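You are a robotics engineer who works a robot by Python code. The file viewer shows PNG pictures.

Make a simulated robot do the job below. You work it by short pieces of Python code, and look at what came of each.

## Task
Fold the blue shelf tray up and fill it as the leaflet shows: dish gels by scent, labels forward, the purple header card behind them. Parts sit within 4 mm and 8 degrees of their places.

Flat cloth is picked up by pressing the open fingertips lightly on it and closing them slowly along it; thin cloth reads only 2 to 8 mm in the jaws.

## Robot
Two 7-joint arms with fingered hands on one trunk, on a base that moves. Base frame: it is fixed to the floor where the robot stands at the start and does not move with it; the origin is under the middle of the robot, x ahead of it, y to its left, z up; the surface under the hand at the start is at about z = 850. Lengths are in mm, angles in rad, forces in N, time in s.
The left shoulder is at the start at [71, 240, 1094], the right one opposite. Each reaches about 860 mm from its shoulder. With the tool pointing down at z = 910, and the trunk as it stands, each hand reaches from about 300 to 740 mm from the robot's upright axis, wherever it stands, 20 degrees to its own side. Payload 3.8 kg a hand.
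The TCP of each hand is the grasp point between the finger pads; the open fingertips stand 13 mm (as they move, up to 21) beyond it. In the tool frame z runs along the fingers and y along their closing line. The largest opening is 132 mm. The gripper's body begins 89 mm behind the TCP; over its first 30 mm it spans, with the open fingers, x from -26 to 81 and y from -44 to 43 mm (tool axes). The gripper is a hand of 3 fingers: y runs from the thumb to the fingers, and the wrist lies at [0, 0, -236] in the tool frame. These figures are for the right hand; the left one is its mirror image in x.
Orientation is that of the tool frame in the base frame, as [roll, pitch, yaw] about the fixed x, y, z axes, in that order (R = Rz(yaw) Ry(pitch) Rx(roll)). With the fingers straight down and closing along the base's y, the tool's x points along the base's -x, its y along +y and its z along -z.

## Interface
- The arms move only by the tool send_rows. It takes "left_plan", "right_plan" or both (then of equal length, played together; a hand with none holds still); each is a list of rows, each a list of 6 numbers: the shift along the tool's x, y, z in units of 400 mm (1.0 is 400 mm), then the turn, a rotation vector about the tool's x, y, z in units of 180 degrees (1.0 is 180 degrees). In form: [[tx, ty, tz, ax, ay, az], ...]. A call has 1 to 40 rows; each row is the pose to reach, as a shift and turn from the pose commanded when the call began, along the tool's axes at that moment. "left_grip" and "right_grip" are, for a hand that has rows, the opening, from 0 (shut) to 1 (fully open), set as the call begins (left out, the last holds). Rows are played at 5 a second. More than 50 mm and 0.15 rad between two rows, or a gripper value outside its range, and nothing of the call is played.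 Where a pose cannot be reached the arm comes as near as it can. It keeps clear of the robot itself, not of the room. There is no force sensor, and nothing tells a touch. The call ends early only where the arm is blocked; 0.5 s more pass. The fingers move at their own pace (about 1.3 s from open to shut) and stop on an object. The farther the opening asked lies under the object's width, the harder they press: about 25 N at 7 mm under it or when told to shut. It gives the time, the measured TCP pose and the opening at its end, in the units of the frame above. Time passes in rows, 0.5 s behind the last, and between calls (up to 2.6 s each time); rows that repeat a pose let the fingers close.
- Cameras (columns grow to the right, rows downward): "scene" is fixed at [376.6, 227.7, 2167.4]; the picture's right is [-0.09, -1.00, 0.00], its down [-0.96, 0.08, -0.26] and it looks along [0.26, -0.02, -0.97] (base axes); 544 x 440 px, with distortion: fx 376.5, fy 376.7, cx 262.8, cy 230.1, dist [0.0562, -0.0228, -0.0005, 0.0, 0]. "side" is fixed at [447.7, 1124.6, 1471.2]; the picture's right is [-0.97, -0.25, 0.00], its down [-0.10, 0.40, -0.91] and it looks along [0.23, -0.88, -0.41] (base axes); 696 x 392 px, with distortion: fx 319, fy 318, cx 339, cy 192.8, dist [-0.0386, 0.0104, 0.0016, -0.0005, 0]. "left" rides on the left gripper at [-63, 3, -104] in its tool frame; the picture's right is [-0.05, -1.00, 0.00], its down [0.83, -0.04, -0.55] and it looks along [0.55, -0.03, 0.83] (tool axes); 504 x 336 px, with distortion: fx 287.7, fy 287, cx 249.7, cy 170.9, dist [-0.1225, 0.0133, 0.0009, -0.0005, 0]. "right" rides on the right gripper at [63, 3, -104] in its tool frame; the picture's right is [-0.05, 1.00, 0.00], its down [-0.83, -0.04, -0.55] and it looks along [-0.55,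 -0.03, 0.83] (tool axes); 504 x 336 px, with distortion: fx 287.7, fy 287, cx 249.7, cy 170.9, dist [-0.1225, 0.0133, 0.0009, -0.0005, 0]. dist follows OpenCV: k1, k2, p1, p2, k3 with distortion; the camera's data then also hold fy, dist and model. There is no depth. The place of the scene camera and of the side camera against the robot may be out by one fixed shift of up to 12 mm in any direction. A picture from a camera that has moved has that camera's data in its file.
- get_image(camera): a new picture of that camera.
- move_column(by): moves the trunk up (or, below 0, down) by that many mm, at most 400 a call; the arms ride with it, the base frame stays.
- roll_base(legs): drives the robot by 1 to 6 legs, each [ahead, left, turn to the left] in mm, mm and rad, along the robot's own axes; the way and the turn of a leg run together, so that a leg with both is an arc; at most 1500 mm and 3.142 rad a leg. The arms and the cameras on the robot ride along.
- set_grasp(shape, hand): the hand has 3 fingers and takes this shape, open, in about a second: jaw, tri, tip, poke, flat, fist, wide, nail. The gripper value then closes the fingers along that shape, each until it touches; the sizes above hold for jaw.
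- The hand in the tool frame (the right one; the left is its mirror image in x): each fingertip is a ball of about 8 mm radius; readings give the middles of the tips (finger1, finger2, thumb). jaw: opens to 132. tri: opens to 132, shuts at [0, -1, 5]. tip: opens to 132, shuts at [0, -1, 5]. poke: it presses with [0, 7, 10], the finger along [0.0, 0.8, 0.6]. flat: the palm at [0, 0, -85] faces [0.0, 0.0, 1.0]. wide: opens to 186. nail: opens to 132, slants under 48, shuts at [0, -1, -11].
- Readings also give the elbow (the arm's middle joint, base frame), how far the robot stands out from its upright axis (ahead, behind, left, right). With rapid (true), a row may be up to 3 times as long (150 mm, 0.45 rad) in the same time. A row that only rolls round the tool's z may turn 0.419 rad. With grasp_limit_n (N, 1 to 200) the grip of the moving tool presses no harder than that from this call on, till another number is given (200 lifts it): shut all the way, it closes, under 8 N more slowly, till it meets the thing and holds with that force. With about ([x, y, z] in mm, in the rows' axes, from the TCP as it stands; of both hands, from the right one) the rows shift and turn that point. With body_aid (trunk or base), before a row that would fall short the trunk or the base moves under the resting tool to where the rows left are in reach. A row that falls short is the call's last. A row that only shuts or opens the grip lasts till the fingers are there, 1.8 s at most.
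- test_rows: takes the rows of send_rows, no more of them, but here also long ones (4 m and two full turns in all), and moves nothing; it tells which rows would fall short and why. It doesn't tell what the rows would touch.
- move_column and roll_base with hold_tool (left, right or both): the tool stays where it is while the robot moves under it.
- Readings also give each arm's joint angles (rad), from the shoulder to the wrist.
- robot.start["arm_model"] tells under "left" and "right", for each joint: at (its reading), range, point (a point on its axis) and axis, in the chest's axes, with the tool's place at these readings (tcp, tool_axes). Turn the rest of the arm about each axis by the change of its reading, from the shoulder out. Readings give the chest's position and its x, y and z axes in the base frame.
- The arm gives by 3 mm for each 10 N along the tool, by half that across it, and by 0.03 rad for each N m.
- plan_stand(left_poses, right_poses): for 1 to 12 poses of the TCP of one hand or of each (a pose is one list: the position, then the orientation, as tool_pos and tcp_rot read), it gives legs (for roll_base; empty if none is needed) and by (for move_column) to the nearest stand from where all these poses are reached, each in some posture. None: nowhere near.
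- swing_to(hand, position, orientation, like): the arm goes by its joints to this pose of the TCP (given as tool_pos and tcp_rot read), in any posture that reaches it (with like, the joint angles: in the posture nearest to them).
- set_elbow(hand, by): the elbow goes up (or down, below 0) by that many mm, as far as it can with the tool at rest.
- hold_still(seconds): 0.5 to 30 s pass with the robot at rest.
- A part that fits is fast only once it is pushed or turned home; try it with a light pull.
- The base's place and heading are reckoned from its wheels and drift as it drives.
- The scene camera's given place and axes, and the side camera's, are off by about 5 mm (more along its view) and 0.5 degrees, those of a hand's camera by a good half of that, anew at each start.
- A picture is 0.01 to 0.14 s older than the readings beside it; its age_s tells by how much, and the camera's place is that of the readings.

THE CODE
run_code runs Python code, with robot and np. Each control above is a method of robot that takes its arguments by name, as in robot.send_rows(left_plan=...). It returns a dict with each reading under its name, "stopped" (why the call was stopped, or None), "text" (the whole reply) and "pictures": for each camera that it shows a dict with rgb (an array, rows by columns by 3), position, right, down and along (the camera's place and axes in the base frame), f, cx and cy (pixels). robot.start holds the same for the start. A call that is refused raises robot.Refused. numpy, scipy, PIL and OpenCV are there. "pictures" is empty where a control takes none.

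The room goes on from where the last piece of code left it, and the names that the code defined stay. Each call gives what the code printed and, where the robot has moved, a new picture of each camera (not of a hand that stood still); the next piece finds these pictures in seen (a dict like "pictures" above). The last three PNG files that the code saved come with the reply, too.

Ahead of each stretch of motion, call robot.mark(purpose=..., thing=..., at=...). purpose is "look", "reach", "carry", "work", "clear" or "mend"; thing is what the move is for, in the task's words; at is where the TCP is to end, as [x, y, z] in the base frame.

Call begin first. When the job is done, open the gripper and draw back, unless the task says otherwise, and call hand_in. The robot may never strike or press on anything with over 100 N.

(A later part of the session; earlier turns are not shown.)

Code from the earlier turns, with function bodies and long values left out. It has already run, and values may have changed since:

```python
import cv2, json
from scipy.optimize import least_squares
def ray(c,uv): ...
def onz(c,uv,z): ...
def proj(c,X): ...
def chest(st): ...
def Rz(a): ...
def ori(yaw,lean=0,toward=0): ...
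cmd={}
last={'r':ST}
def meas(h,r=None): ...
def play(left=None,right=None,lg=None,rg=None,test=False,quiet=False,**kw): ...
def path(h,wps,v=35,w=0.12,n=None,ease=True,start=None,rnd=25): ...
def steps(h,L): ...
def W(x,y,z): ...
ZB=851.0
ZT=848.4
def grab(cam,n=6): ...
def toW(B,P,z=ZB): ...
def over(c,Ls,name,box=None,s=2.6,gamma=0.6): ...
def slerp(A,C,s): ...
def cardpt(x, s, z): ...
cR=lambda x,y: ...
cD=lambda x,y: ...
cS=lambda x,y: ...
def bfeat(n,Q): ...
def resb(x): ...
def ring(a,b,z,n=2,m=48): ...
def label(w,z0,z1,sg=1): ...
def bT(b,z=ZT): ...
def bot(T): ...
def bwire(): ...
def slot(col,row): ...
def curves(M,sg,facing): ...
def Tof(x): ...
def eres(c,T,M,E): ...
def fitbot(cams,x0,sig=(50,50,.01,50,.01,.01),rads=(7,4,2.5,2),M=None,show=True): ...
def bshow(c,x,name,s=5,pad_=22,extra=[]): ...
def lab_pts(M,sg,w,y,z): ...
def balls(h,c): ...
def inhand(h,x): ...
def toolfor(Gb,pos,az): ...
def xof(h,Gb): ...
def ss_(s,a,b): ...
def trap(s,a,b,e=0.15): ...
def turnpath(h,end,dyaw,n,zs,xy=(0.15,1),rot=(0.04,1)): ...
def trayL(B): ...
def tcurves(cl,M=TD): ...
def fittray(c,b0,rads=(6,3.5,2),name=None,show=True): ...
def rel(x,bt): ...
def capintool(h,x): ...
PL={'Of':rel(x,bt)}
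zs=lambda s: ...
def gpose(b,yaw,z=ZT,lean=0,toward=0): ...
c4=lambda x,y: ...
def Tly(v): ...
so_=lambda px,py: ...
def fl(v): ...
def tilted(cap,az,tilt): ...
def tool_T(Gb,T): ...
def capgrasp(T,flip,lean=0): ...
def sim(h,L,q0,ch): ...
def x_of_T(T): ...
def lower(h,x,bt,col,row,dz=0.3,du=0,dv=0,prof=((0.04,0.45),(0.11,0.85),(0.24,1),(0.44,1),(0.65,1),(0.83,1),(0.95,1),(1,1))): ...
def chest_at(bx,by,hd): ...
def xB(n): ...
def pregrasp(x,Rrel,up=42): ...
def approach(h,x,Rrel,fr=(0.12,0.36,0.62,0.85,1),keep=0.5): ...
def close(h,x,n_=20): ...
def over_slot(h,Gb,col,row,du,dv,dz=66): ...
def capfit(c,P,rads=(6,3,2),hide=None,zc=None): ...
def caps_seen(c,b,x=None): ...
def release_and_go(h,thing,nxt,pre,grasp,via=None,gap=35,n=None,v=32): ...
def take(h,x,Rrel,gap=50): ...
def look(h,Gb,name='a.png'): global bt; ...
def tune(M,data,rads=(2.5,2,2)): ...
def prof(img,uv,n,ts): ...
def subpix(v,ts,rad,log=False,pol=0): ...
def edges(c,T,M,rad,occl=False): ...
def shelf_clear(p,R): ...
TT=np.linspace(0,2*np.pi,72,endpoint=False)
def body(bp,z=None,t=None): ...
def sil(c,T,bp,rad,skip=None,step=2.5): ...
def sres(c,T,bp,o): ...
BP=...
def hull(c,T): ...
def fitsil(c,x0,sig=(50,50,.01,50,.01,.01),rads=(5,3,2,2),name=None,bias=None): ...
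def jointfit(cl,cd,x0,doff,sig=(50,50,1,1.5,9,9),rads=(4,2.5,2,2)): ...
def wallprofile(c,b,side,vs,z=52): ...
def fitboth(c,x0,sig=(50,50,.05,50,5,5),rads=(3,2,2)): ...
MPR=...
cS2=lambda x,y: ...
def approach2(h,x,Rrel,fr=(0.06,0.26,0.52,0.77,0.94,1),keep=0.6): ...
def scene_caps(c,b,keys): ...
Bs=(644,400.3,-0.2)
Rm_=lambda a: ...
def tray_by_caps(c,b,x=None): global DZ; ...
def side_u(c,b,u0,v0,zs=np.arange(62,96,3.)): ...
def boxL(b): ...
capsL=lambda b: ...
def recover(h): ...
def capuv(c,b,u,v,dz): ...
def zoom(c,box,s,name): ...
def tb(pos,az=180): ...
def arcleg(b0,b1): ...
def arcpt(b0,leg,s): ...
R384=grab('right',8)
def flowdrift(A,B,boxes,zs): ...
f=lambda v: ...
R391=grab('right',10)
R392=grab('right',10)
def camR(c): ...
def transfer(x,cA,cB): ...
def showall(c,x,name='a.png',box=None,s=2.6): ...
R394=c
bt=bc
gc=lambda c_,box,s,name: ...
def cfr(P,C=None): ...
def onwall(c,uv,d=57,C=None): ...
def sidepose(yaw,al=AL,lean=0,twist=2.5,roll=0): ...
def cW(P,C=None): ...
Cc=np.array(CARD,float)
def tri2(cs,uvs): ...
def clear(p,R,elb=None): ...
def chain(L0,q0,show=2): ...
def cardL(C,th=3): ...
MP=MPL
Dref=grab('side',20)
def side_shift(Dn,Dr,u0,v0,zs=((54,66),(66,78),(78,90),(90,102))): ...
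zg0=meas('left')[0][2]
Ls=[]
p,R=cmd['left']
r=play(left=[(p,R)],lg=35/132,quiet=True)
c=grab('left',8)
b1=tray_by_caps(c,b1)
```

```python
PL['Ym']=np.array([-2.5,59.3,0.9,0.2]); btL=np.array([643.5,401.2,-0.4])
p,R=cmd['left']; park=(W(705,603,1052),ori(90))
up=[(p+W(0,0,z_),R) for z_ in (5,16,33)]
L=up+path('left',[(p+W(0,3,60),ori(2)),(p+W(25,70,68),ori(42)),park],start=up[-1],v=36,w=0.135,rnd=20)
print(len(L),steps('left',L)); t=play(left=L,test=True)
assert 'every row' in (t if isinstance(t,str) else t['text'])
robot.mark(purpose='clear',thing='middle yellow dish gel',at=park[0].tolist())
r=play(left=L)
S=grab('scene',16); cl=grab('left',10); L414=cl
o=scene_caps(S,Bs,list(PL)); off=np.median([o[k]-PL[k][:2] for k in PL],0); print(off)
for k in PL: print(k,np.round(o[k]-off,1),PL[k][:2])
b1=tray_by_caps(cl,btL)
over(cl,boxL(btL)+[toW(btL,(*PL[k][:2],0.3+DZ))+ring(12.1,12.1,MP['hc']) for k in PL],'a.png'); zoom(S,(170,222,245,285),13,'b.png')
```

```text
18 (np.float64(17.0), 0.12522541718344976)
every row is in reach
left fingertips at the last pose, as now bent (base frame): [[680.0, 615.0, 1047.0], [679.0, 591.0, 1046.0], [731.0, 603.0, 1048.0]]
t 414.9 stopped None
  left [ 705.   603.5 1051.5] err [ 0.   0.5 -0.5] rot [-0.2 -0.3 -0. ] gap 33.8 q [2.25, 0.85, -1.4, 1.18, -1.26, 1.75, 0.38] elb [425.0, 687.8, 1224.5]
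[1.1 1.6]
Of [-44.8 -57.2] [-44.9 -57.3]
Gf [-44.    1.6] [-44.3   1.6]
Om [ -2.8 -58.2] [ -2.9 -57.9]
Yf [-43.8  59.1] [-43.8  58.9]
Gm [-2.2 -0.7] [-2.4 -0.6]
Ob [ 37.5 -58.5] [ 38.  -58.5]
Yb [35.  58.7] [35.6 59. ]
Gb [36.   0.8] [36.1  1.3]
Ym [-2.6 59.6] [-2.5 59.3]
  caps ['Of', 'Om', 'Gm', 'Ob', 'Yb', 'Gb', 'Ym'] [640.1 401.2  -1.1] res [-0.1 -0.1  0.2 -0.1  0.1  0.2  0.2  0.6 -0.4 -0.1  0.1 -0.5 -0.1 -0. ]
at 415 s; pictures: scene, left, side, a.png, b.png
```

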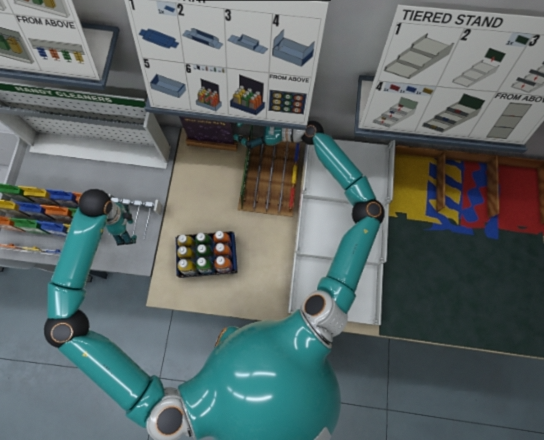

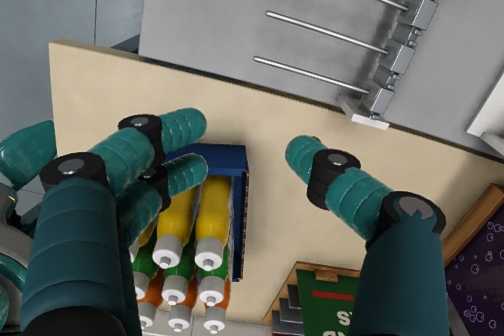

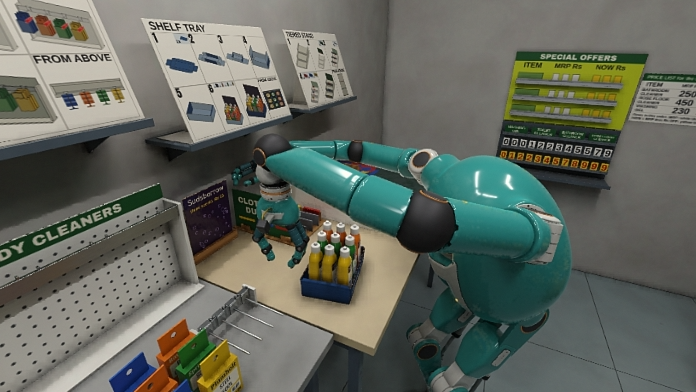

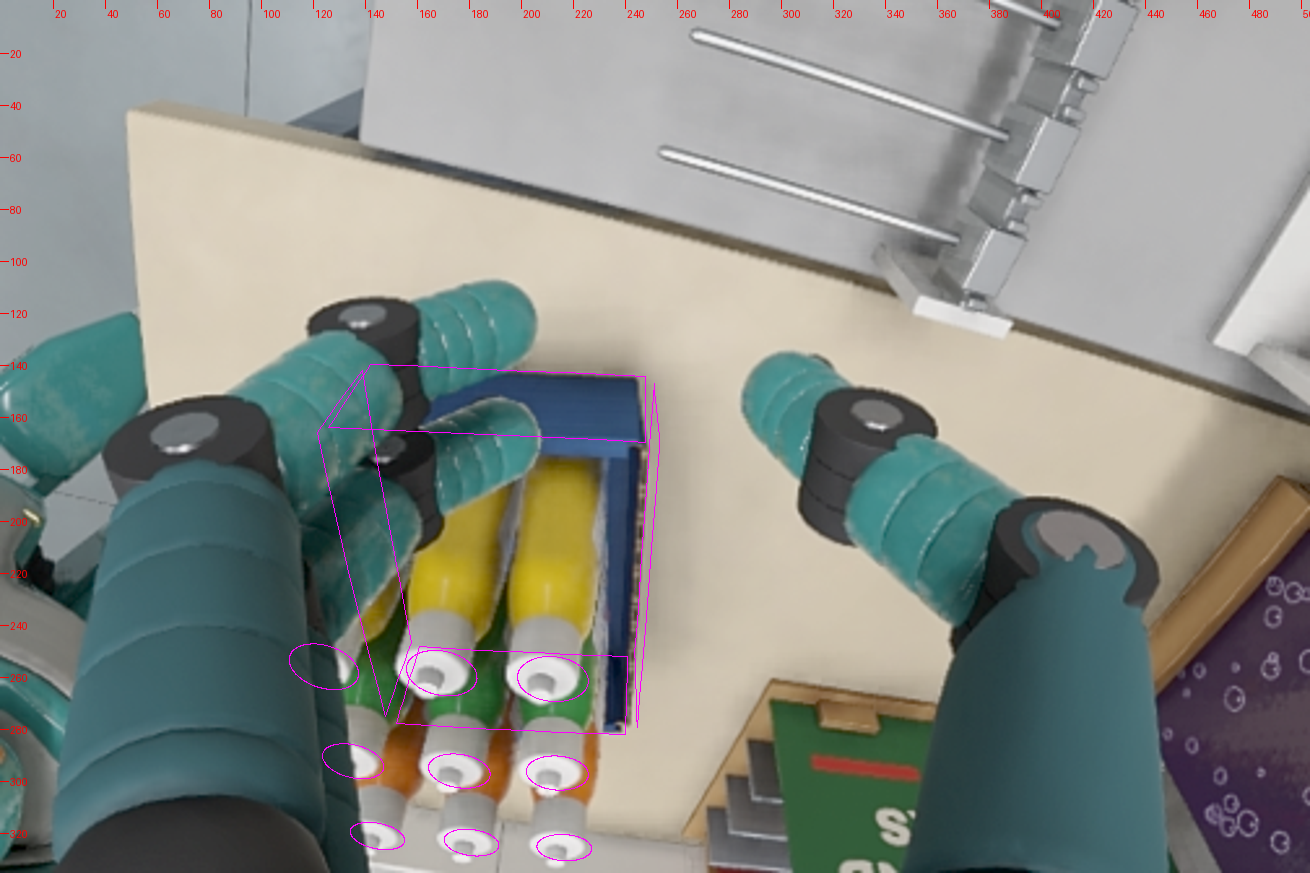

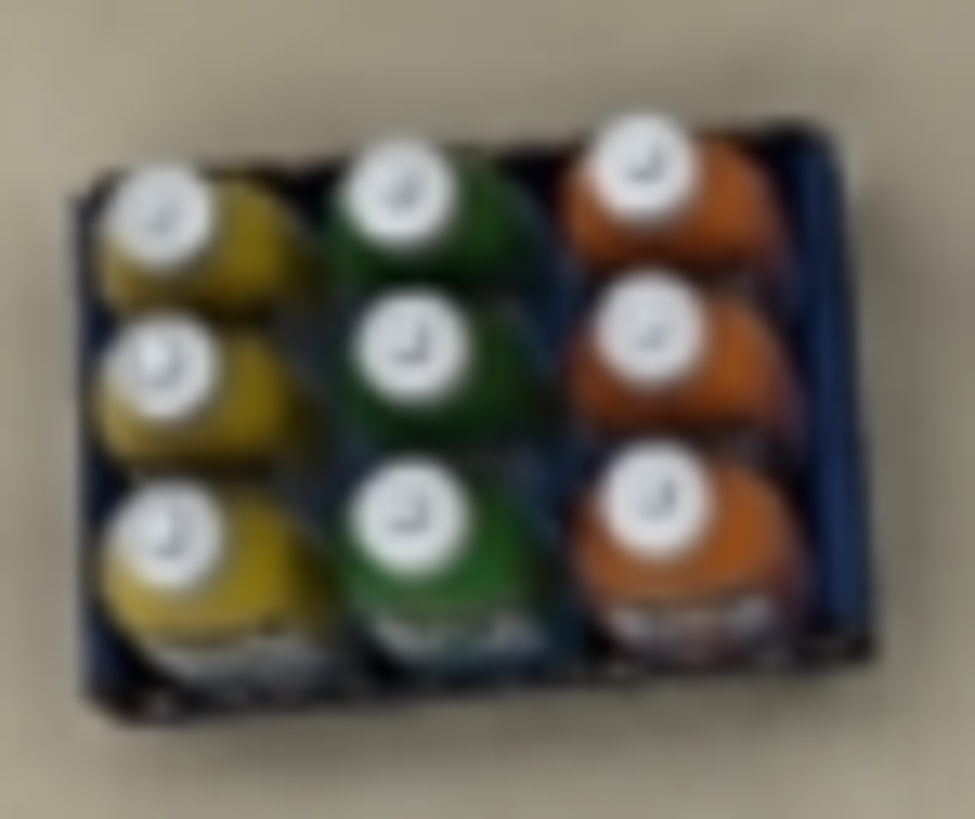

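```python
bL2=b1.copy(); print(bL2, np.round(Rz(-bL2[2])@(L414['position']-W(bL2[0],bL2[1],ZB)),1))
L414=grab('left',24)
def tl(b,u,z,v0=-89,v1=89): return toW(b,np.c_[np.full(12,u),np.linspace(v0,v1,12),np.full(12,z)])
over(L414,[tl(bL2,66,1+DZ),tl(bL2,67.8,52+DZ),tl(bL2,71.3,52+DZ)],'a.png',(200,135,280,295),7,0.5)
over(L414,[],'b.png',(200,135,280,295),7,0.5)
R415=grab('right',16); over(R415,[],'c.png',(255,0,345,280),4,0.5)
```

```text
[640.1 401.2  -0.4] [ 58.9 267.5 307.7]
at 415 s; pictures: a.png, b.png, c.png
```

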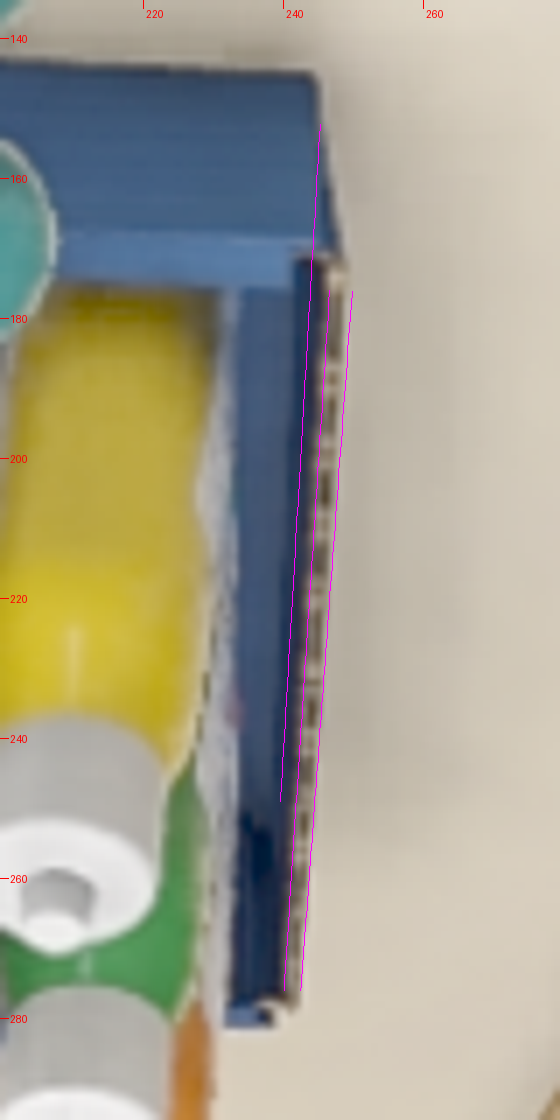

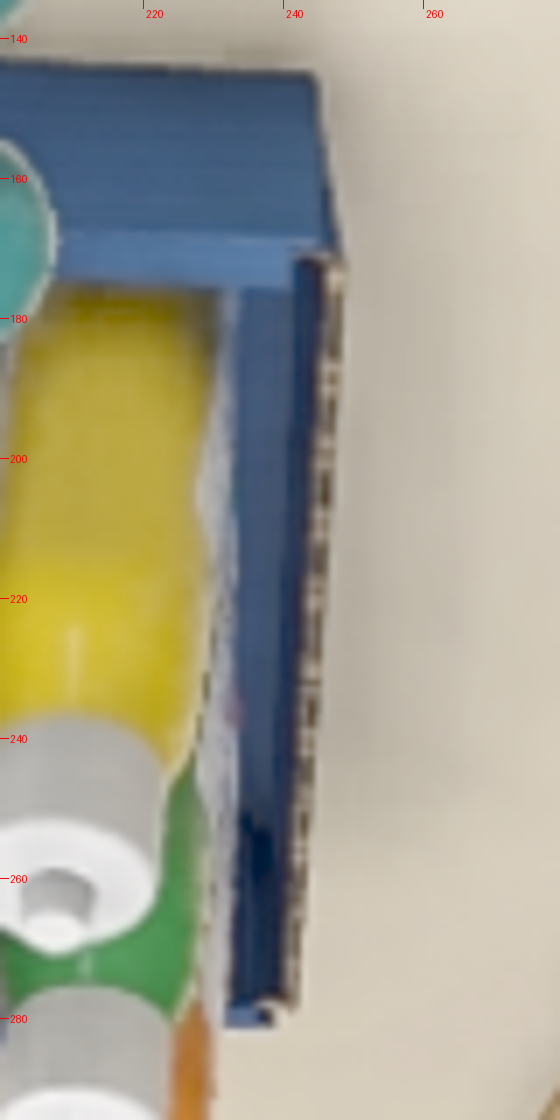

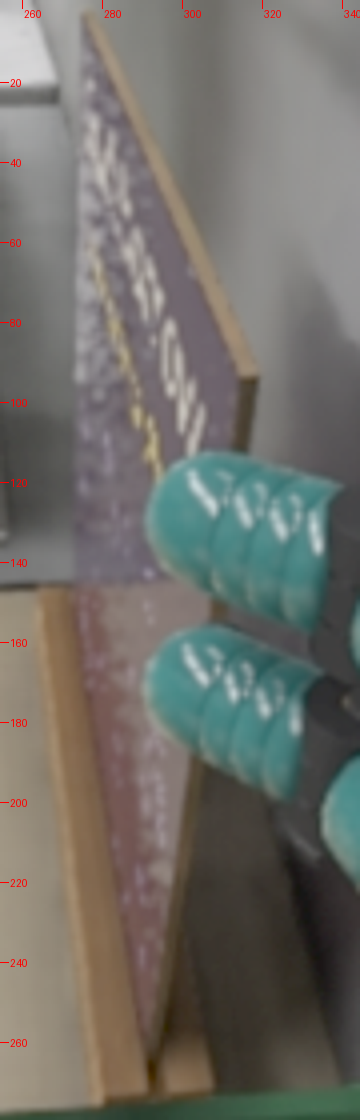

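```python
def uprof(c,b,z,vs,us=np.arange(48,76,.25)):
    img=c['rgb'].astype('f4'); acc=[]
    for v_ in vs:
        uv=proj(c,toW(b,np.c_[us,np.full(len(us),v_),np.full(len(us),z)])).astype('f4'); acc.append(cv2.remap(img,uv[:,0][None],uv[:,1][None],cv2.INTER_CUBIC)[0])
    return us,np.mean(acc,0)
for z,vs in ((1+DZ,np.arange(20,50,1.)),(1+DZ,np.arange(-30,10,1.)),(1+DZ,np.arange(-80,-40,1.)),(52+DZ,np.arange(50,85,1.)),(52+DZ,np.arange(-20,20,1.)),(52+DZ,np.arange(-85,-50,1.)),(52+DZ,np.arange(90.5,93,.5))):
    us,a_=uprof(L414,bL2,z,vs); print('z %.0f v %.0f'%(z,vs.mean()),' '.join('%.0f:%d/%d'%(u_,p_[0],p_[2]) for u_,p_ in zip(us[16::4],a_[16::4])))
# outer corner of the left wall at table level and at the rim
for uv,z in (((244.6,145),ZT),((248.6,171),903+DZ),((241.6,171.5),903+DZ),((241.6,175.5),903+DZ),((242.5,278.5),903+DZ),((238.4,281.2),903+DZ),((236.3,278),903+DZ)):
    print(uv,np.round(Rz(-bL2[2])@(onz(L414,np.array(uv),z)-W(bL2[0],bL2[1],ZB)),1))
```

```text
z -0 v 34 52:41/70 53:26/60 54:16/53 55:16/54 56:17/56 57:18/56 58:18/56 59:18/54 60:17/52 61:18/51 62:18/49 63:14/42 64:6/32 65:4/28 66:5/26 67:6/21 68:18/22 69:44/37 70:65/47 71:59/35 72:69/43 73:116/89 74:139/112 75:136/107
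z -0 v -10 52:70/84 53:55/76 54:37/64 55:18/50 56:15/49 57:16/51 58:17/51 59:17/50 60:16/48 61:17/47 62:17/46 63:14/40 64:8/32 65:6/28 66:6/26 67:7/21 68:17/22 69:42/35 70:65/48 71:61/38 72:62/38 73:95/70 74:128/102 75:133/106
z -0 v -60 52:101/108 53:88/98 54:71/85 55:58/76 56:35/58 57:16/44 58:14/44 59:13/44 60:14/44 61:14/43 62:15/43 63:13/39 64:7/32 65:4/27 66:4/24 67:6/20 68:15/20 69:35/30 70:61/45 71:67/45 72:62/37 73:88/62 74:124/97 75:133/106
z 51 v 67 52:71/86 53:52/76 54:27/59 55:15/52 56:16/54 57:17/55 58:18/55 59:18/53 60:17/51 61:18/49 62:16/45 63:7/33 64:4/27 65:5/24 66:10/20 67:34/31 68:66/49 69:64/39 70:78/51 71:128/101 72:137/109 73:133/104 74:132/104 75:133/104
z 51 v -0 52:103/101 53:98/104 54:81/93 55:61/77 56:40/63 57:19/47 58:15/47 59:14/46 60:14/45 61:15/45 62:15/42 63:8/33 64:4/27 65:5/24 66:8/19 67:25/24 68:57/43 69:66/44 70:64/39 71:107/81 72:131/105 73:130/103 74:129/101 75:129/101
z 51 v -68 52:115/93 53:116/101 54:124/115 55:112/110 56:70/75 57:23/34 58:5/21 59:4/24 60:6/26 61:3/22 62:2/19 63:2/18 64:3/18 65:2/16 66:6/16 67:19/21 68:45/36 69:61/42 70:70/43 71:126/94 72:177/142 73:177/140 74:173/134 75:172/133
z 51 v 92 52:31/102 53:30/101 54:30/102 55:31/102 56:32/104 57:31/104 58:31/104 59:32/105 60:35/103 61:31/89 62:14/58 63:2/32 64:6/27 65:7/21 66:12/15 67:49/34 68:119/87 69:124/85 70:116/80 71:125/94 72:131/102 73:131/103 74:131/103 75:132/104
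(244.6, 145) [64.7 97.9 -2.6]
(248.6, 171) [69.6 95.6 50.9]
(241.6, 171.5) [62.1 94.5 50.9]
(241.6, 175.5) [62.3 89.3 50.9]
(242.5, 278.5) [ 71.6 -94.9  50.9]
(238.4, 281.2) [  65.8 -102.    50.9]
(236.3, 278) [ 62.5 -94.2  50.9]
at 415 s; pictures: none, as the robot has not moved
```

```python
def edgept(c,p,n,rad=4,key=lambda v:v.sum(1),sign=0):
    ts=np.arange(-rad,rad+.01,.1); uv=(np.array(p)+ts[:,None]*n).astype('f4'); v=key(cv2.remap(c['rgb'].astype('f4'),uv[:,0][None],uv[:,1][None],cv2.INTER_CUBIC)[0])
    g_=np.gradient(cv2.GaussianBlur(v[None].astype('f4'),(0,0),4)[0]); g_=np.abs(g_) if sign==0 else sign*g_; j=g_[3:-3].argmax()+3
    return np.array(p)+ts[j]*n,g_[j]
def cpt(C,s,z,d=0): return cardpt(C,s,z)+Rz(C[2])@W(d,0,0)
obs=[]   # (camera, s, z0, z1 | top edge, pixel)
for c_,sides in ((R391,(-1,1)),(R392,(-1,1)),(R384,(-1,)),(R394,(-1,1))):
    for s_ in sides:
        for z in np.arange(90,200,8.):
            p_=proj(c_,cpt(Cc,s_,z))
            if p_[1]>330: continue
            q,g_=edgept(c_,p_,np.array([1.,0]),3,key=lambda v:v[:,1],sign=s_); obs.append((c_,'side',s_,q))
for c_,ss in ((R391,np.linspace(-.9,.9,12)),(R392,np.linspace(-.9,.9,12)),(R384,np.linspace(-.95,-.3,6))):
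    for s_ in ss:
        q,g_=edgept(c_,proj(c_,cpt(Cc,s_,Cc[4])),np.array([0,1.]),3,key=lambda v:v[:,0],sign=1); obs.append((c_,'top',s_,q))
pts415=[((313.7,93.5),-1,None,0),((319.0,93.5),-1,None,1),((274.6,2.8),1,None,0),((277.4,2.6),1,None,1)]
def linedist(c,A,B,q):
    o,d=ray(c,q); n=np.cross(B-A,d); n/=np.linalg.norm(n); return (o-A)@n
def res(v):
    C=np.r_[v[:6],28]; th=v[6]; out=[]
    for c_,k,s_,q in obs:
        out.append(linedist(c_,cpt(C,s_,0),cpt(C,s_,200),q) if k=='side' else linedist(c_,cpt(C,-1,C[4]),cpt(C,1,C[4]),q))
    out=list(np.array(out)/1.5/3)
    for uv,s_,z,b_ in pts415: out+=list((proj(R415,cpt(C,s_,C[4],th*b_))-uv)/0.7)
    for uv,s_,b_ in (((290.5,260),-1,0),((301.5,190),-1,0),((307,150),-1,0),((272.9,140),1,0),((273.3,100),1,0)): out.append(linedist(R415,cpt(C,s_,0,th*b_),cpt(C,s_,200,th*b_),np.array(uv))/0.7)
    return np.array(out)
s=least_squares(res,np.r_[Cc[:6],2.6],loss='soft_l1'); print(np.round(s.x,2),np.round(s.fun[-13:],1),np.abs(s.fun[:-13]).mean()*4.5)
C2=np.r_[s.x[:6],28]; TH=s.x[6]
over(R415,cardL(C2,TH),'a.png',(255,0,345,280),4,0.5); over(R392,cardL(C2,TH)[:1],'b.png',(170,190,330,336),6)
print(cfr(meas('right')[0],C2))
for uv in ((335,262),(325,225),(318,205)): print(cfr(onz(R415,np.array(uv,float),ZT),C2))
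```

```text
[1070.9  363.8  -11.9  171.2  225.9   -1.6    2.8] [ 0.   1.8 -0.   1.7  0.  -0.1  0.1  0.2  0.7 -0.3 -0.3 -0.4  0.1] 1.6175188123697695
[ -41.5 -119.5  212.1]
[ 56. -70.   0.]
[ 55.5 -19.6   0. ]
[53.3 11.9  0. ]
at 415 s; pictures: a.png, b.png
```

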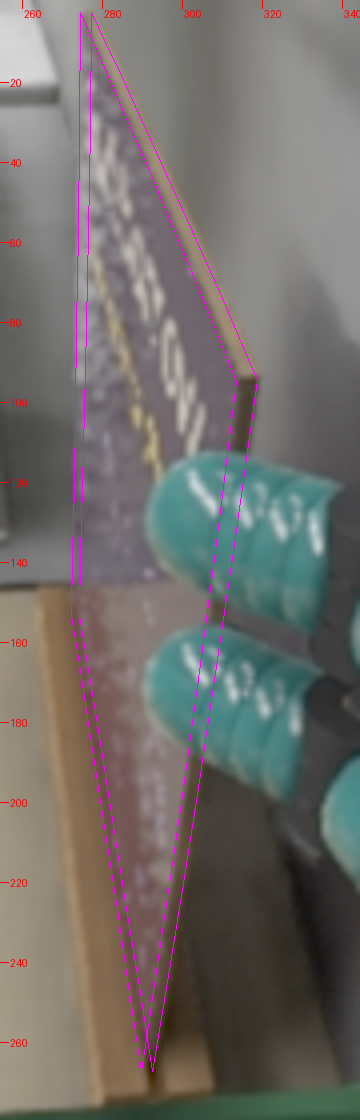

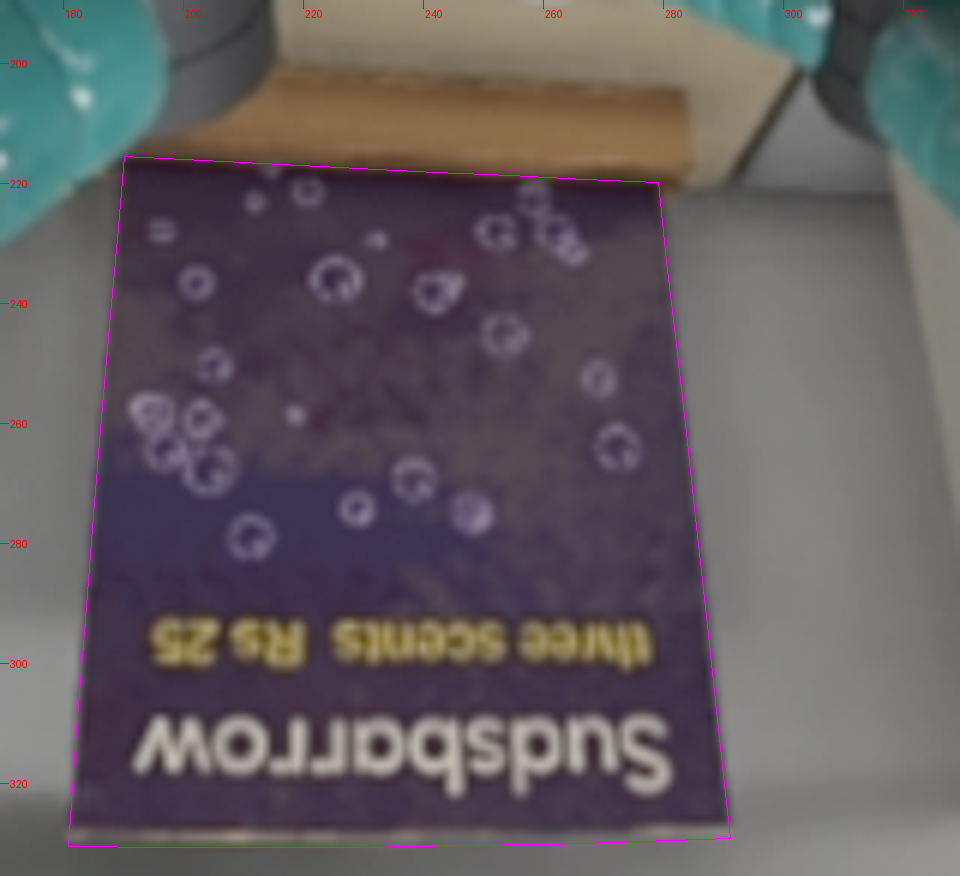

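```python
Cc=C2.copy(); Cc[3]=172; Cc[4]=225; MP=MPR
Rg=sidepose(-11.9,lean=-1.2); zg=200; bg=zg*np.tan(np.radians(Cc[5]))+1.4
gp=cW((bg,-48,zg)); print(clear(gp,Rg),clear(gp+W(0,0,36),Rg))
e=meas('right')[0]-cmd['right'][0]; print(e)
L=path('right',[(cW((bg-3,-118,210)),Rg),(cW((bg-0.5,-92,207)),Rg),(gp,Rg)],v=15,rnd=9); print(len(L),steps('right',L))
for p_,R_ in L: print(cfr(p_))
t=play(right=L,test=True)
robot.mark(purpose='reach',thing='purple header card',at=np.round(gp,1).tolist())
r=play(right=L,rg=20/132)
R417=grab('right',12); print(cfr(meas('right')[0]),r['right_fingertips'])
over(R417,cardL(Cc,TH)+balls('right',R417),'a.png')
```

```text
{'wall': 8, 'shelf': 82, 'br': 56, 'green': 23} {'wall': 8, 'shelf': 46, 'br': 24, 'green': 58}
[ 0.6  2.5 -0.9]
9 (np.float64(14.874932630882576), 0.0021236587530531837)
[ -35.6 -121.4  212.5]
[ -23.8 -120.   211.4]
[ -10.4 -116.8  210.1]
[  -6.  -105.   208.5]
[ -4.9 -90.3 206.7]
[ -4.6 -75.6 204.4]
[ -4.4 -60.9 202.1]
[ -4.3 -51.5 200.6]
[ -4.3 -48.  200. ]
every row is in reach
right fingertips at the last pose, as now bent (base frame): [[1082.0, 319.0, 1060.0], [1082.0, 315.0, 1036.0], [1032.0, 328.0, 1047.0]]
t 417.0 stopped None
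  right [1056.2  319.2 1048.6] err [-0.6  1.5  0.2] rot [-0.2 -0.3 -0. ] gap 19.3 q [1.46, 1.09, -0.64, 0.84, 2.38, -0.92, 0.34] elb [721.9, -11.6, 1065.0]
[ -5.2 -46.6 200.2] [[11.9, 17.7, 5.6], [-12.0, 17.7, 6.0], [0.3, -18.7, 3.2]]
at 417 s; pictures: scene, right, side, a.png
```

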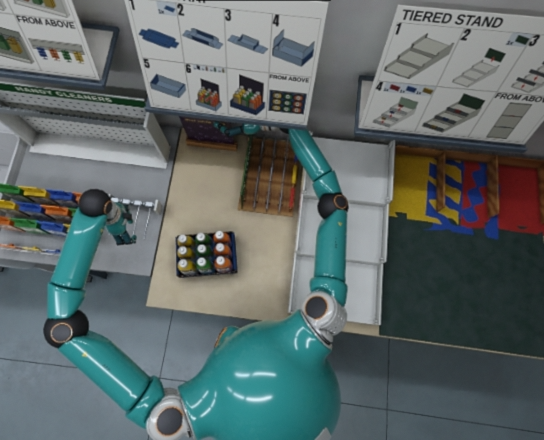

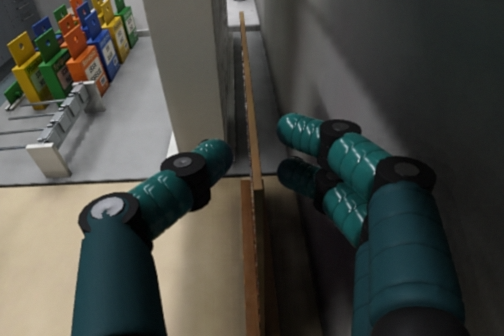

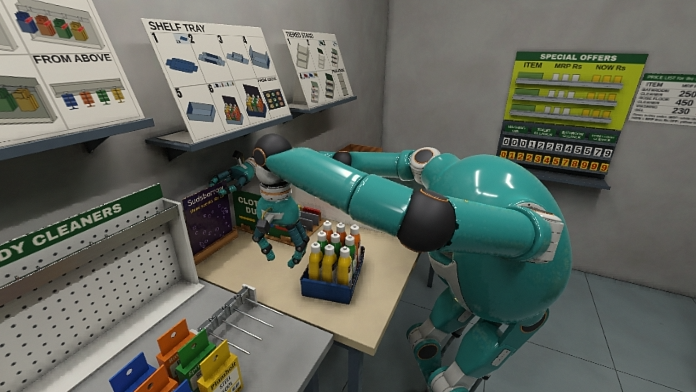

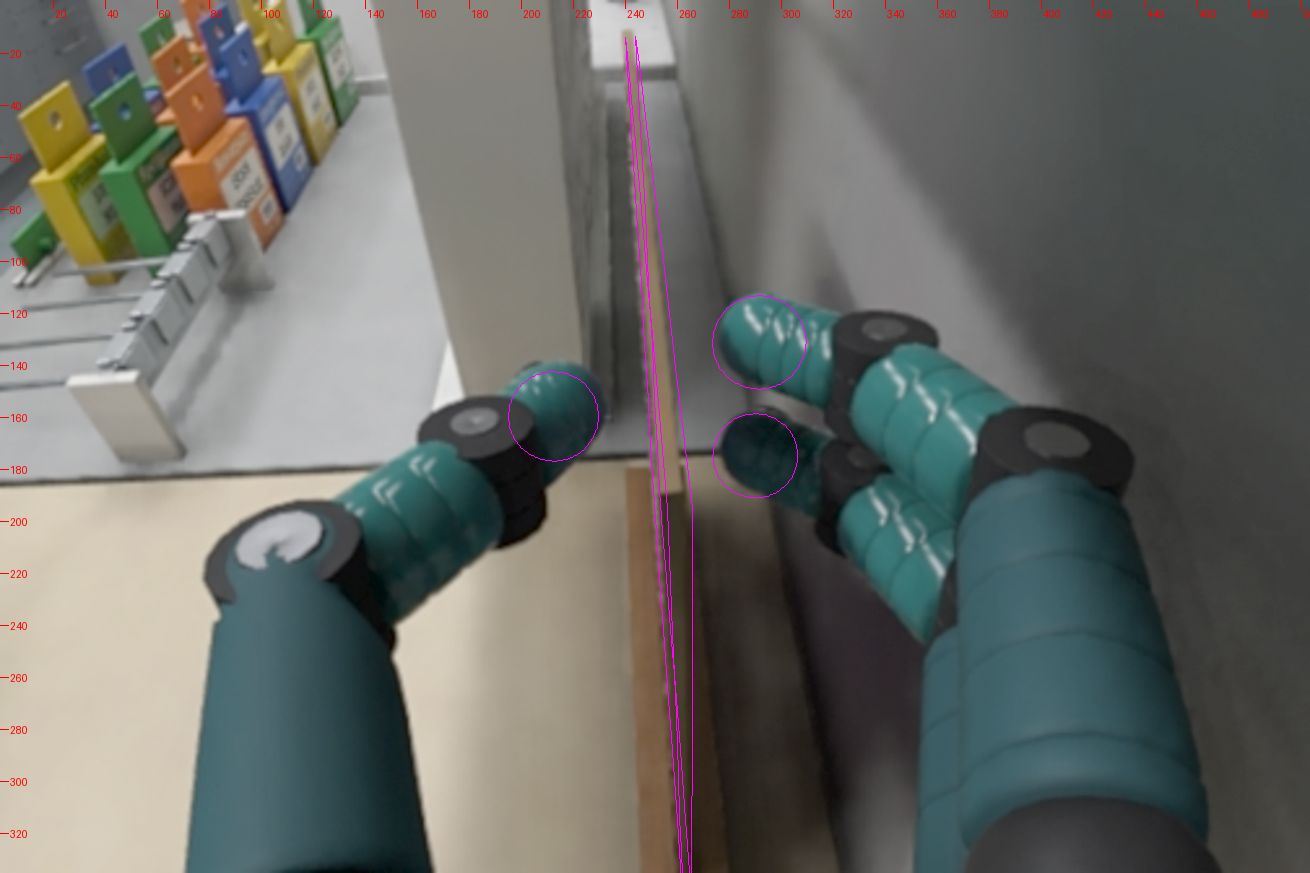

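```python
p,R=cmd['right']; bk=Rz(Cc[2])@W(1,0,0)
r=play(right=[(p+0.7*bk,R),(p+1.5*bk,R),(p+2*bk,R),(p+2*bk,R)],rg=0,grasp_limit_n=15)
R418=grab('right',12); print(cfr(meas('right')[0]),r['right_fingertips'])
over(R418,cardL(Cc,TH)+balls('right',R418),'a.png')
```

```text
t 419.1 stopped None
  right [1059.4  318.5 1047.8] err [ 0.6  1.2 -0.6] rot [-0.3 -0.3 -0. ] gap 0.0 q [1.47, 1.08, -0.63, 0.81, 2.38, -0.93, 0.33] elb [719.7, -10.5, 1064.2]
[ -1.9 -46.7 199.4] [[11.0, 6.1, 4.4], [-11.7, 5.2, 5.5], [-0.3, -9.3, 4.0]]
at 419 s; pictures: scene, right, side, a.png
```

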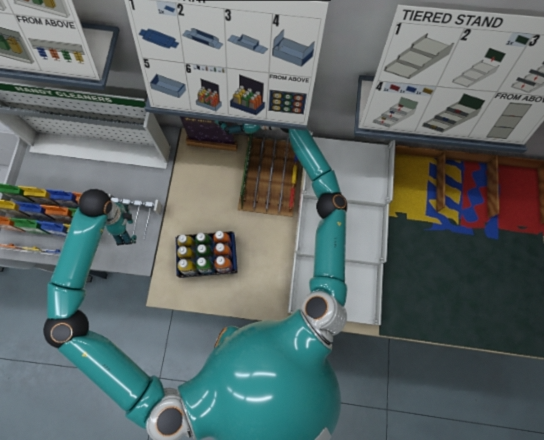

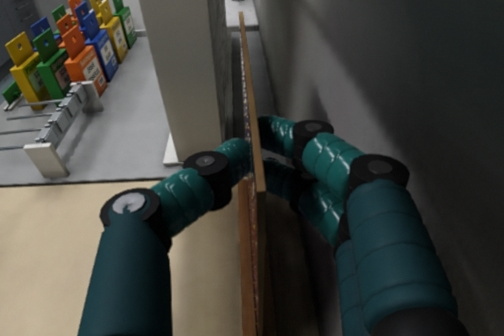

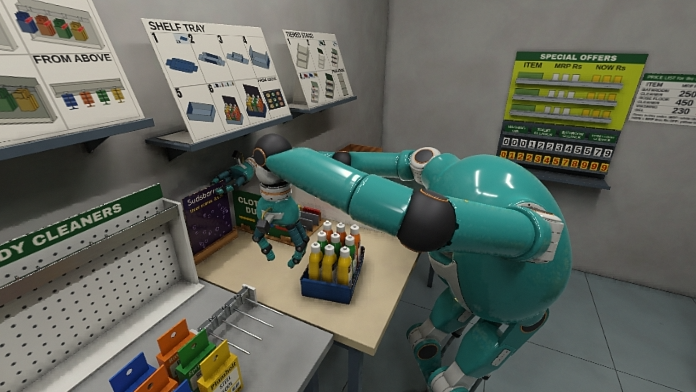

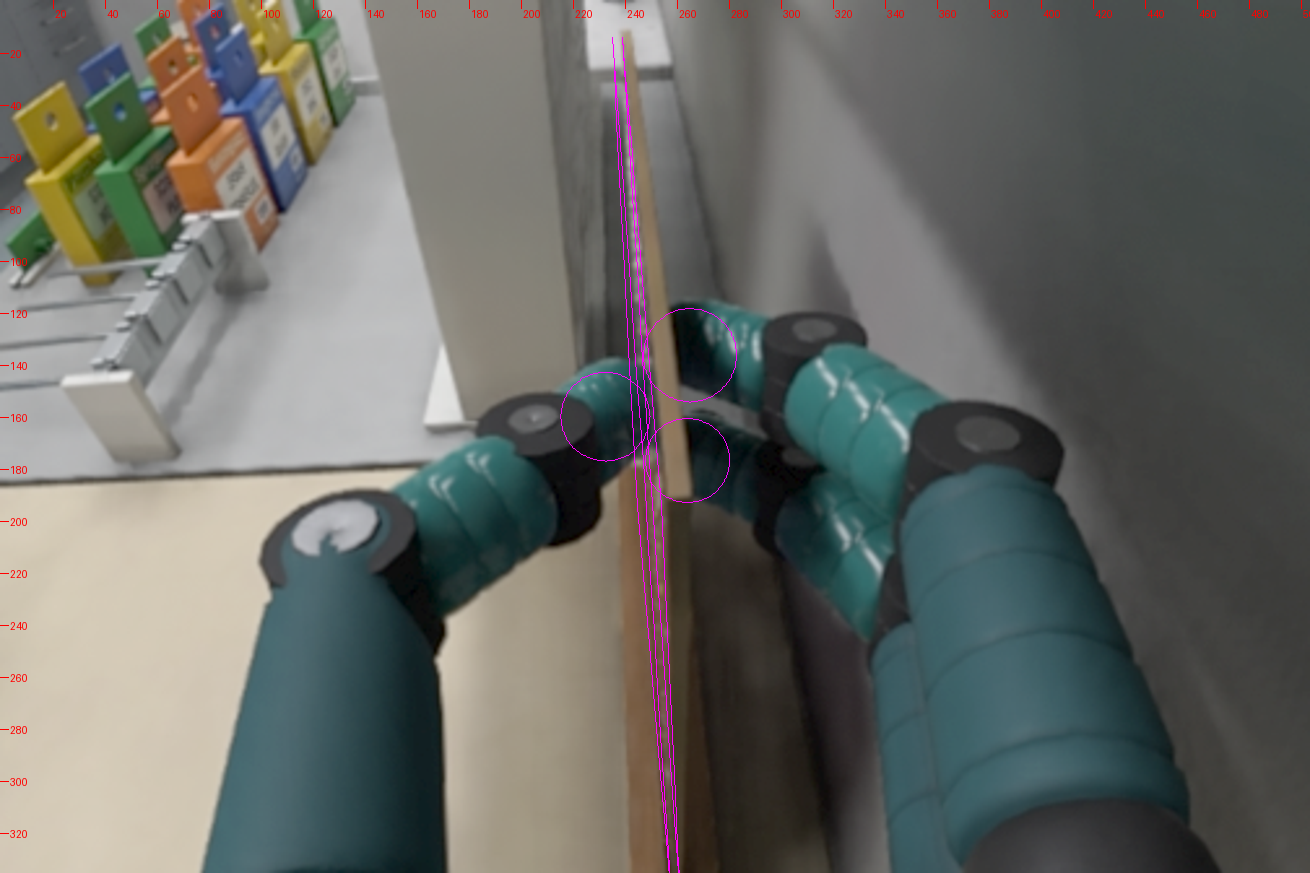

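```python
p,R=cmd['right']
Rp=sidepose(-1.4,lean=0); pp=toW(bt,(61.5,-48,1+zg))
robot.mark(purpose='carry',thing='purple header card',at=np.round(pp,1).tolist())
L=[(p+W(0,0,z_)-bk*z_*0.012,R) for z_ in (2,7,15,24,32,37,38.5)]
r=play(right=L)
R420=grab('right',12); D=grab('side',12); cl=grab('left',8); print(cfr(meas('right')[0]),r['right_fingertips'])
over(R420,[],'a.png'); zoom(D,(165,150,265,270),8,'b.png'); zoom(cl,(420,160,504,336),5,'c.png')
```

```text
t 420.9 stopped None
  right [1058.8  317.8 1086.4] err [ 0.5  0.4 -0.5] rot [ 0.1  0.1 -0.1] gap 0.0 q [1.54, 1.1, -0.64, 0.81, 2.35, -0.96, 0.4] elb [721.5, -9.9, 1076.3]
[ -2.3 -47.5 238. ] [[11.0, 6.1, 4.4], [-11.7, 5.2, 5.5], [-0.3, -9.3, 4.0]]
at 421 s; pictures: scene, right, side, a.png, b.png, c.png
```

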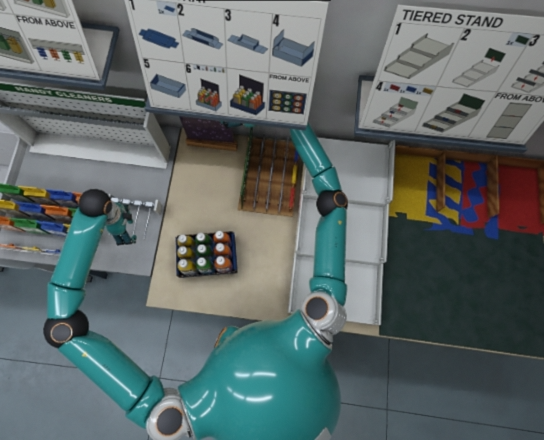

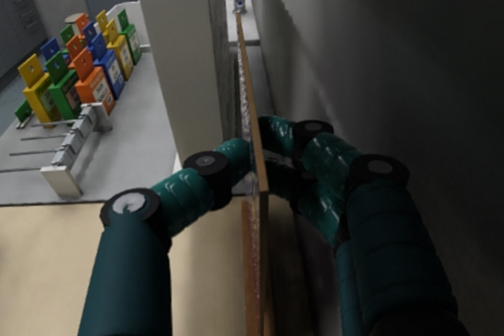

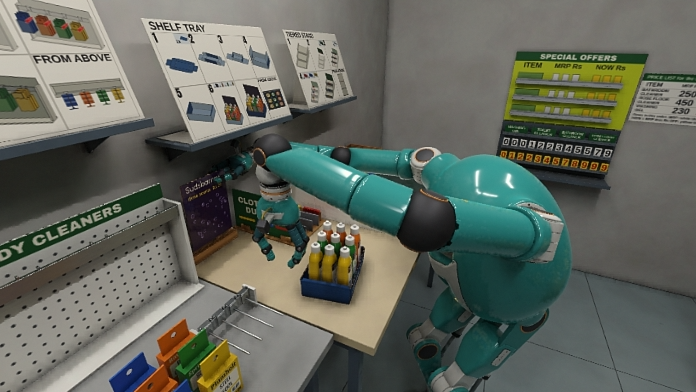

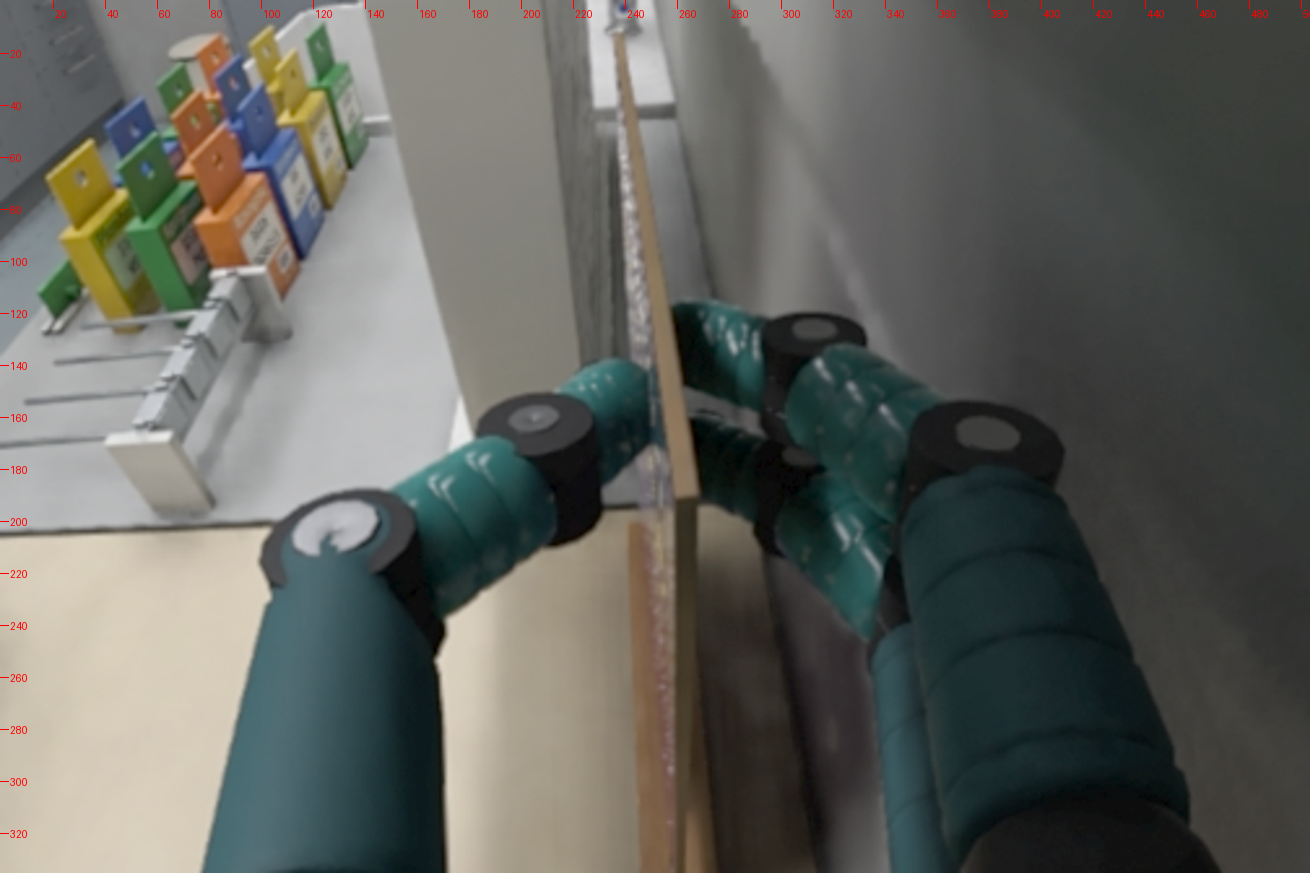

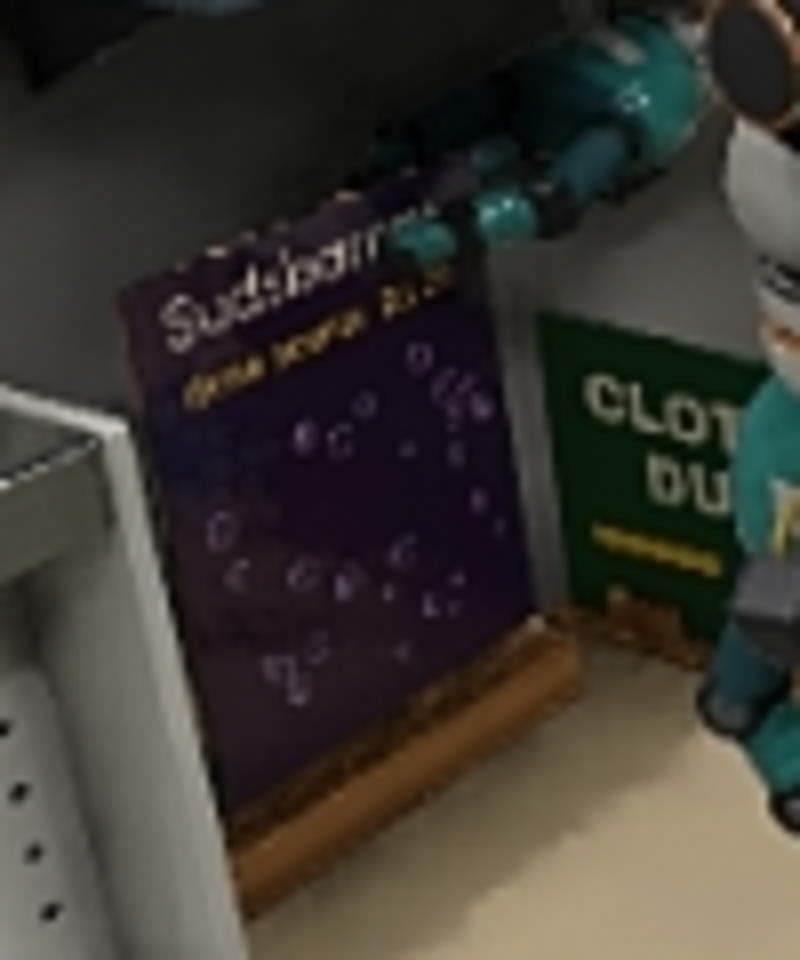

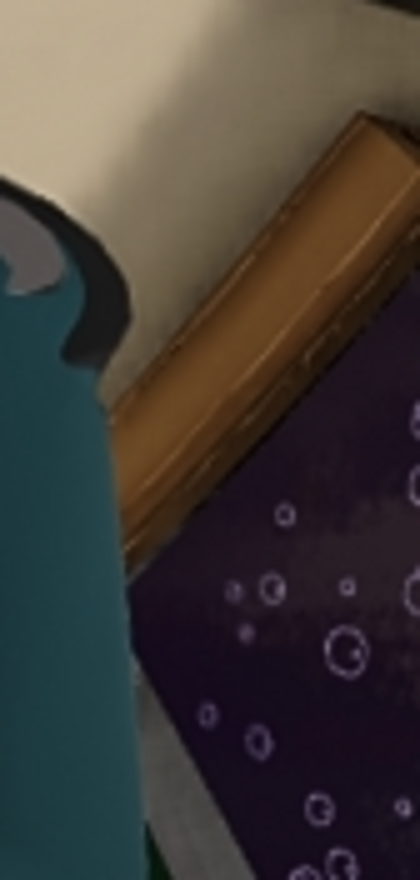

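```python
p,R=cmd['right']; bt=np.array([641.5,401.3,-0.4]); HG=199.4
Rp=sidepose(-0.4-1.0,lean=-0.3,twist=4.0)
pre=(toW(bt,(92,-47.5,64+HG)),Rp)
wps=[(cW((-60,-47.5,241)),R),(cW((-170,-44,252)),slerp(R,Rp,.25)),(toW(bt,(150,-46,64+HG)),slerp(R,Rp,.9)),pre]
L=path('right',wps,v=30,rnd=25); print(len(L),steps('right',L))
o=sim('right',L,last['r']['right_joint angles'],chest(last['r']))
for (p_,R_),(q,e,pts) in zip(L,o): print(np.round(p_),cfr(p_)[1],np.round(q,2).tolist(),'%.3f'%e,'elb',np.round(pts[3]),list(clear(p_,R_,pts[3]).values()))
L2=path('right',[(toW(bt,(61,-47.5,62+HG)),Rp),(toW(bt,(61,-47.5,0+HG)),Rp)],start=L[-1],v=20)
for (p_,R_),(q,e,pts) in zip(L2,sim('right',L2,o[-1][0],chest(last['r']))): print(np.round(p_),np.round(q,2).tolist(),'%.3f'%e,'elb',np.round(pts[3]))
t=play(right=L+L2,test=True)
```

```text
13 (np.float64(29.946937753146642), 0.029128603046552452)
[1047.  320. 1087.] -47.9 [1.5, 1.14, -0.64, 0.92, 2.35, -0.9, 0.45] 0.000 elb [ 720.  -23. 1079.] [18, 43, 26, 61]
[1023.  325. 1088.] -47.7 [1.43, 1.2, -0.64, 1.1, 2.35, -0.81, 0.52] 0.000 elb [ 712.  -47. 1076.] [42, 42, 37, 63]
[ 994.  332. 1090.] -47.2 [1.38, 1.27, -0.64, 1.28, 2.34, -0.71, 0.6] 0.000 elb [ 703.  -70. 1078.] [72, 40, 48, 64]
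[ 965.  339. 1093.] -46.3 [1.34, 1.33, -0.65, 1.43, 2.33, -0.63, 0.68] 0.000 elb [ 696.  -87. 1084.] [101, 37, 61, 67]
[ 936.  346. 1096.] -45.3 [1.33, 1.38, -0.67, 1.56, 2.31, -0.55, 0.75] 0.000 elb [ 689. -100. 1092.] [130, 35, 69, 70]
[ 907.  353. 1099.] -44.8 [1.32, 1.44, -0.69, 1.69, 2.29, -0.48, 0.82] 0.000 elb [ 682. -112. 1102.] [160, 44, 82, 73]
[ 878.  355. 1103.] -48.0 [1.31, 1.49, -0.7, 1.79, 2.28, -0.43, 0.88] 0.000 elb [ 675. -122. 1111.] [188, 60, 97, 77]
[ 848.  355. 1107.] -54.4 [1.3, 1.54, -0.69, 1.89, 2.29, -0.39, 0.91] 0.000 elb [ 666. -133. 1120.] [216, 80, 113, 83]
[ 819.  355. 1111.] -61.0 [1.28, 1.59, -0.68, 1.98, 2.3, -0.36, 0.93] 0.000 elb [ 658. -143. 1130.] [243, 98, 130, 89]
[ 789.  354. 1114.] -67.6 [1.27, 1.64, -0.68, 2.07, 2.31, -0.32, 0.96] 0.000 elb [ 649. -152. 1140.] [267, 116, 150, 94]
[ 759.  354. 1114.] -74.2 [1.28, 1.69, -0.7, 2.18, 2.28, -0.25, 1.03] 0.001 elb [ 639. -160. 1153.] [293, 139, 175, 93]
[ 740.  353. 1114.] -78.5 [1.31, 1.73, -0.74, 2.24, 2.24, -0.21, 1.09] 0.001 elb [ 633. -164. 1163.] [309, 153, 191, 1000000000]
[ 733.  353. 1114.] -80.1 [1.33, 1.75, -0.76, 2.27, 2.22, -0.19, 1.12] 0.001 elb [ 631. -165. 1167.] [315, 158, 198, 1000000000]
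[ 726.  353. 1114.] [1.36, 1.76, -0.79, 2.3, 2.18, -0.17, 1.17] 0.001 elb [ 628. -167. 1171.]
[ 713.  353. 1111.] [1.43, 1.78, -0.88, 2.35, 2.07, -0.13, 1.28] 0.001 elb [ 624. -168. 1178.]
[ 705.  353. 1101.] [1.5, 1.8, -0.99, 2.38, 1.91, -0.08, 1.42] 0.002 elb [ 623. -168. 1181.]
[ 702.  353. 1085.] [1.62, 1.8, -1.18, 2.4, 1.65, -0.02, 1.63] 0.002 elb [ 624. -167. 1184.]
[ 702.  353. 1067.] [1.8, 1.79, -1.45, 2.41, 1.91, 0.05, 1.31] 0.002 elb [ 627. -162. 1188.]
[ 702.  353. 1055.] [1.79, 1.78, -1.48, 2.41, 1.91, 0.08, 1.28] 0.002 elb [ 630. -160. 1185.]
[ 702.  353. 1050.] [1.79, 1.77, -1.49, 2.41, 1.91, 0.09, 1.27] 0.002 elb [ 631. -160. 1184.]
every row is in reach
right fingertips at the last pose, as now bent (base frame): [[708.0, 360.0, 1061.0], [708.0, 355.0, 1038.0], [693.0, 358.0, 1050.0]]
at 421 s; pictures: scene, side
```

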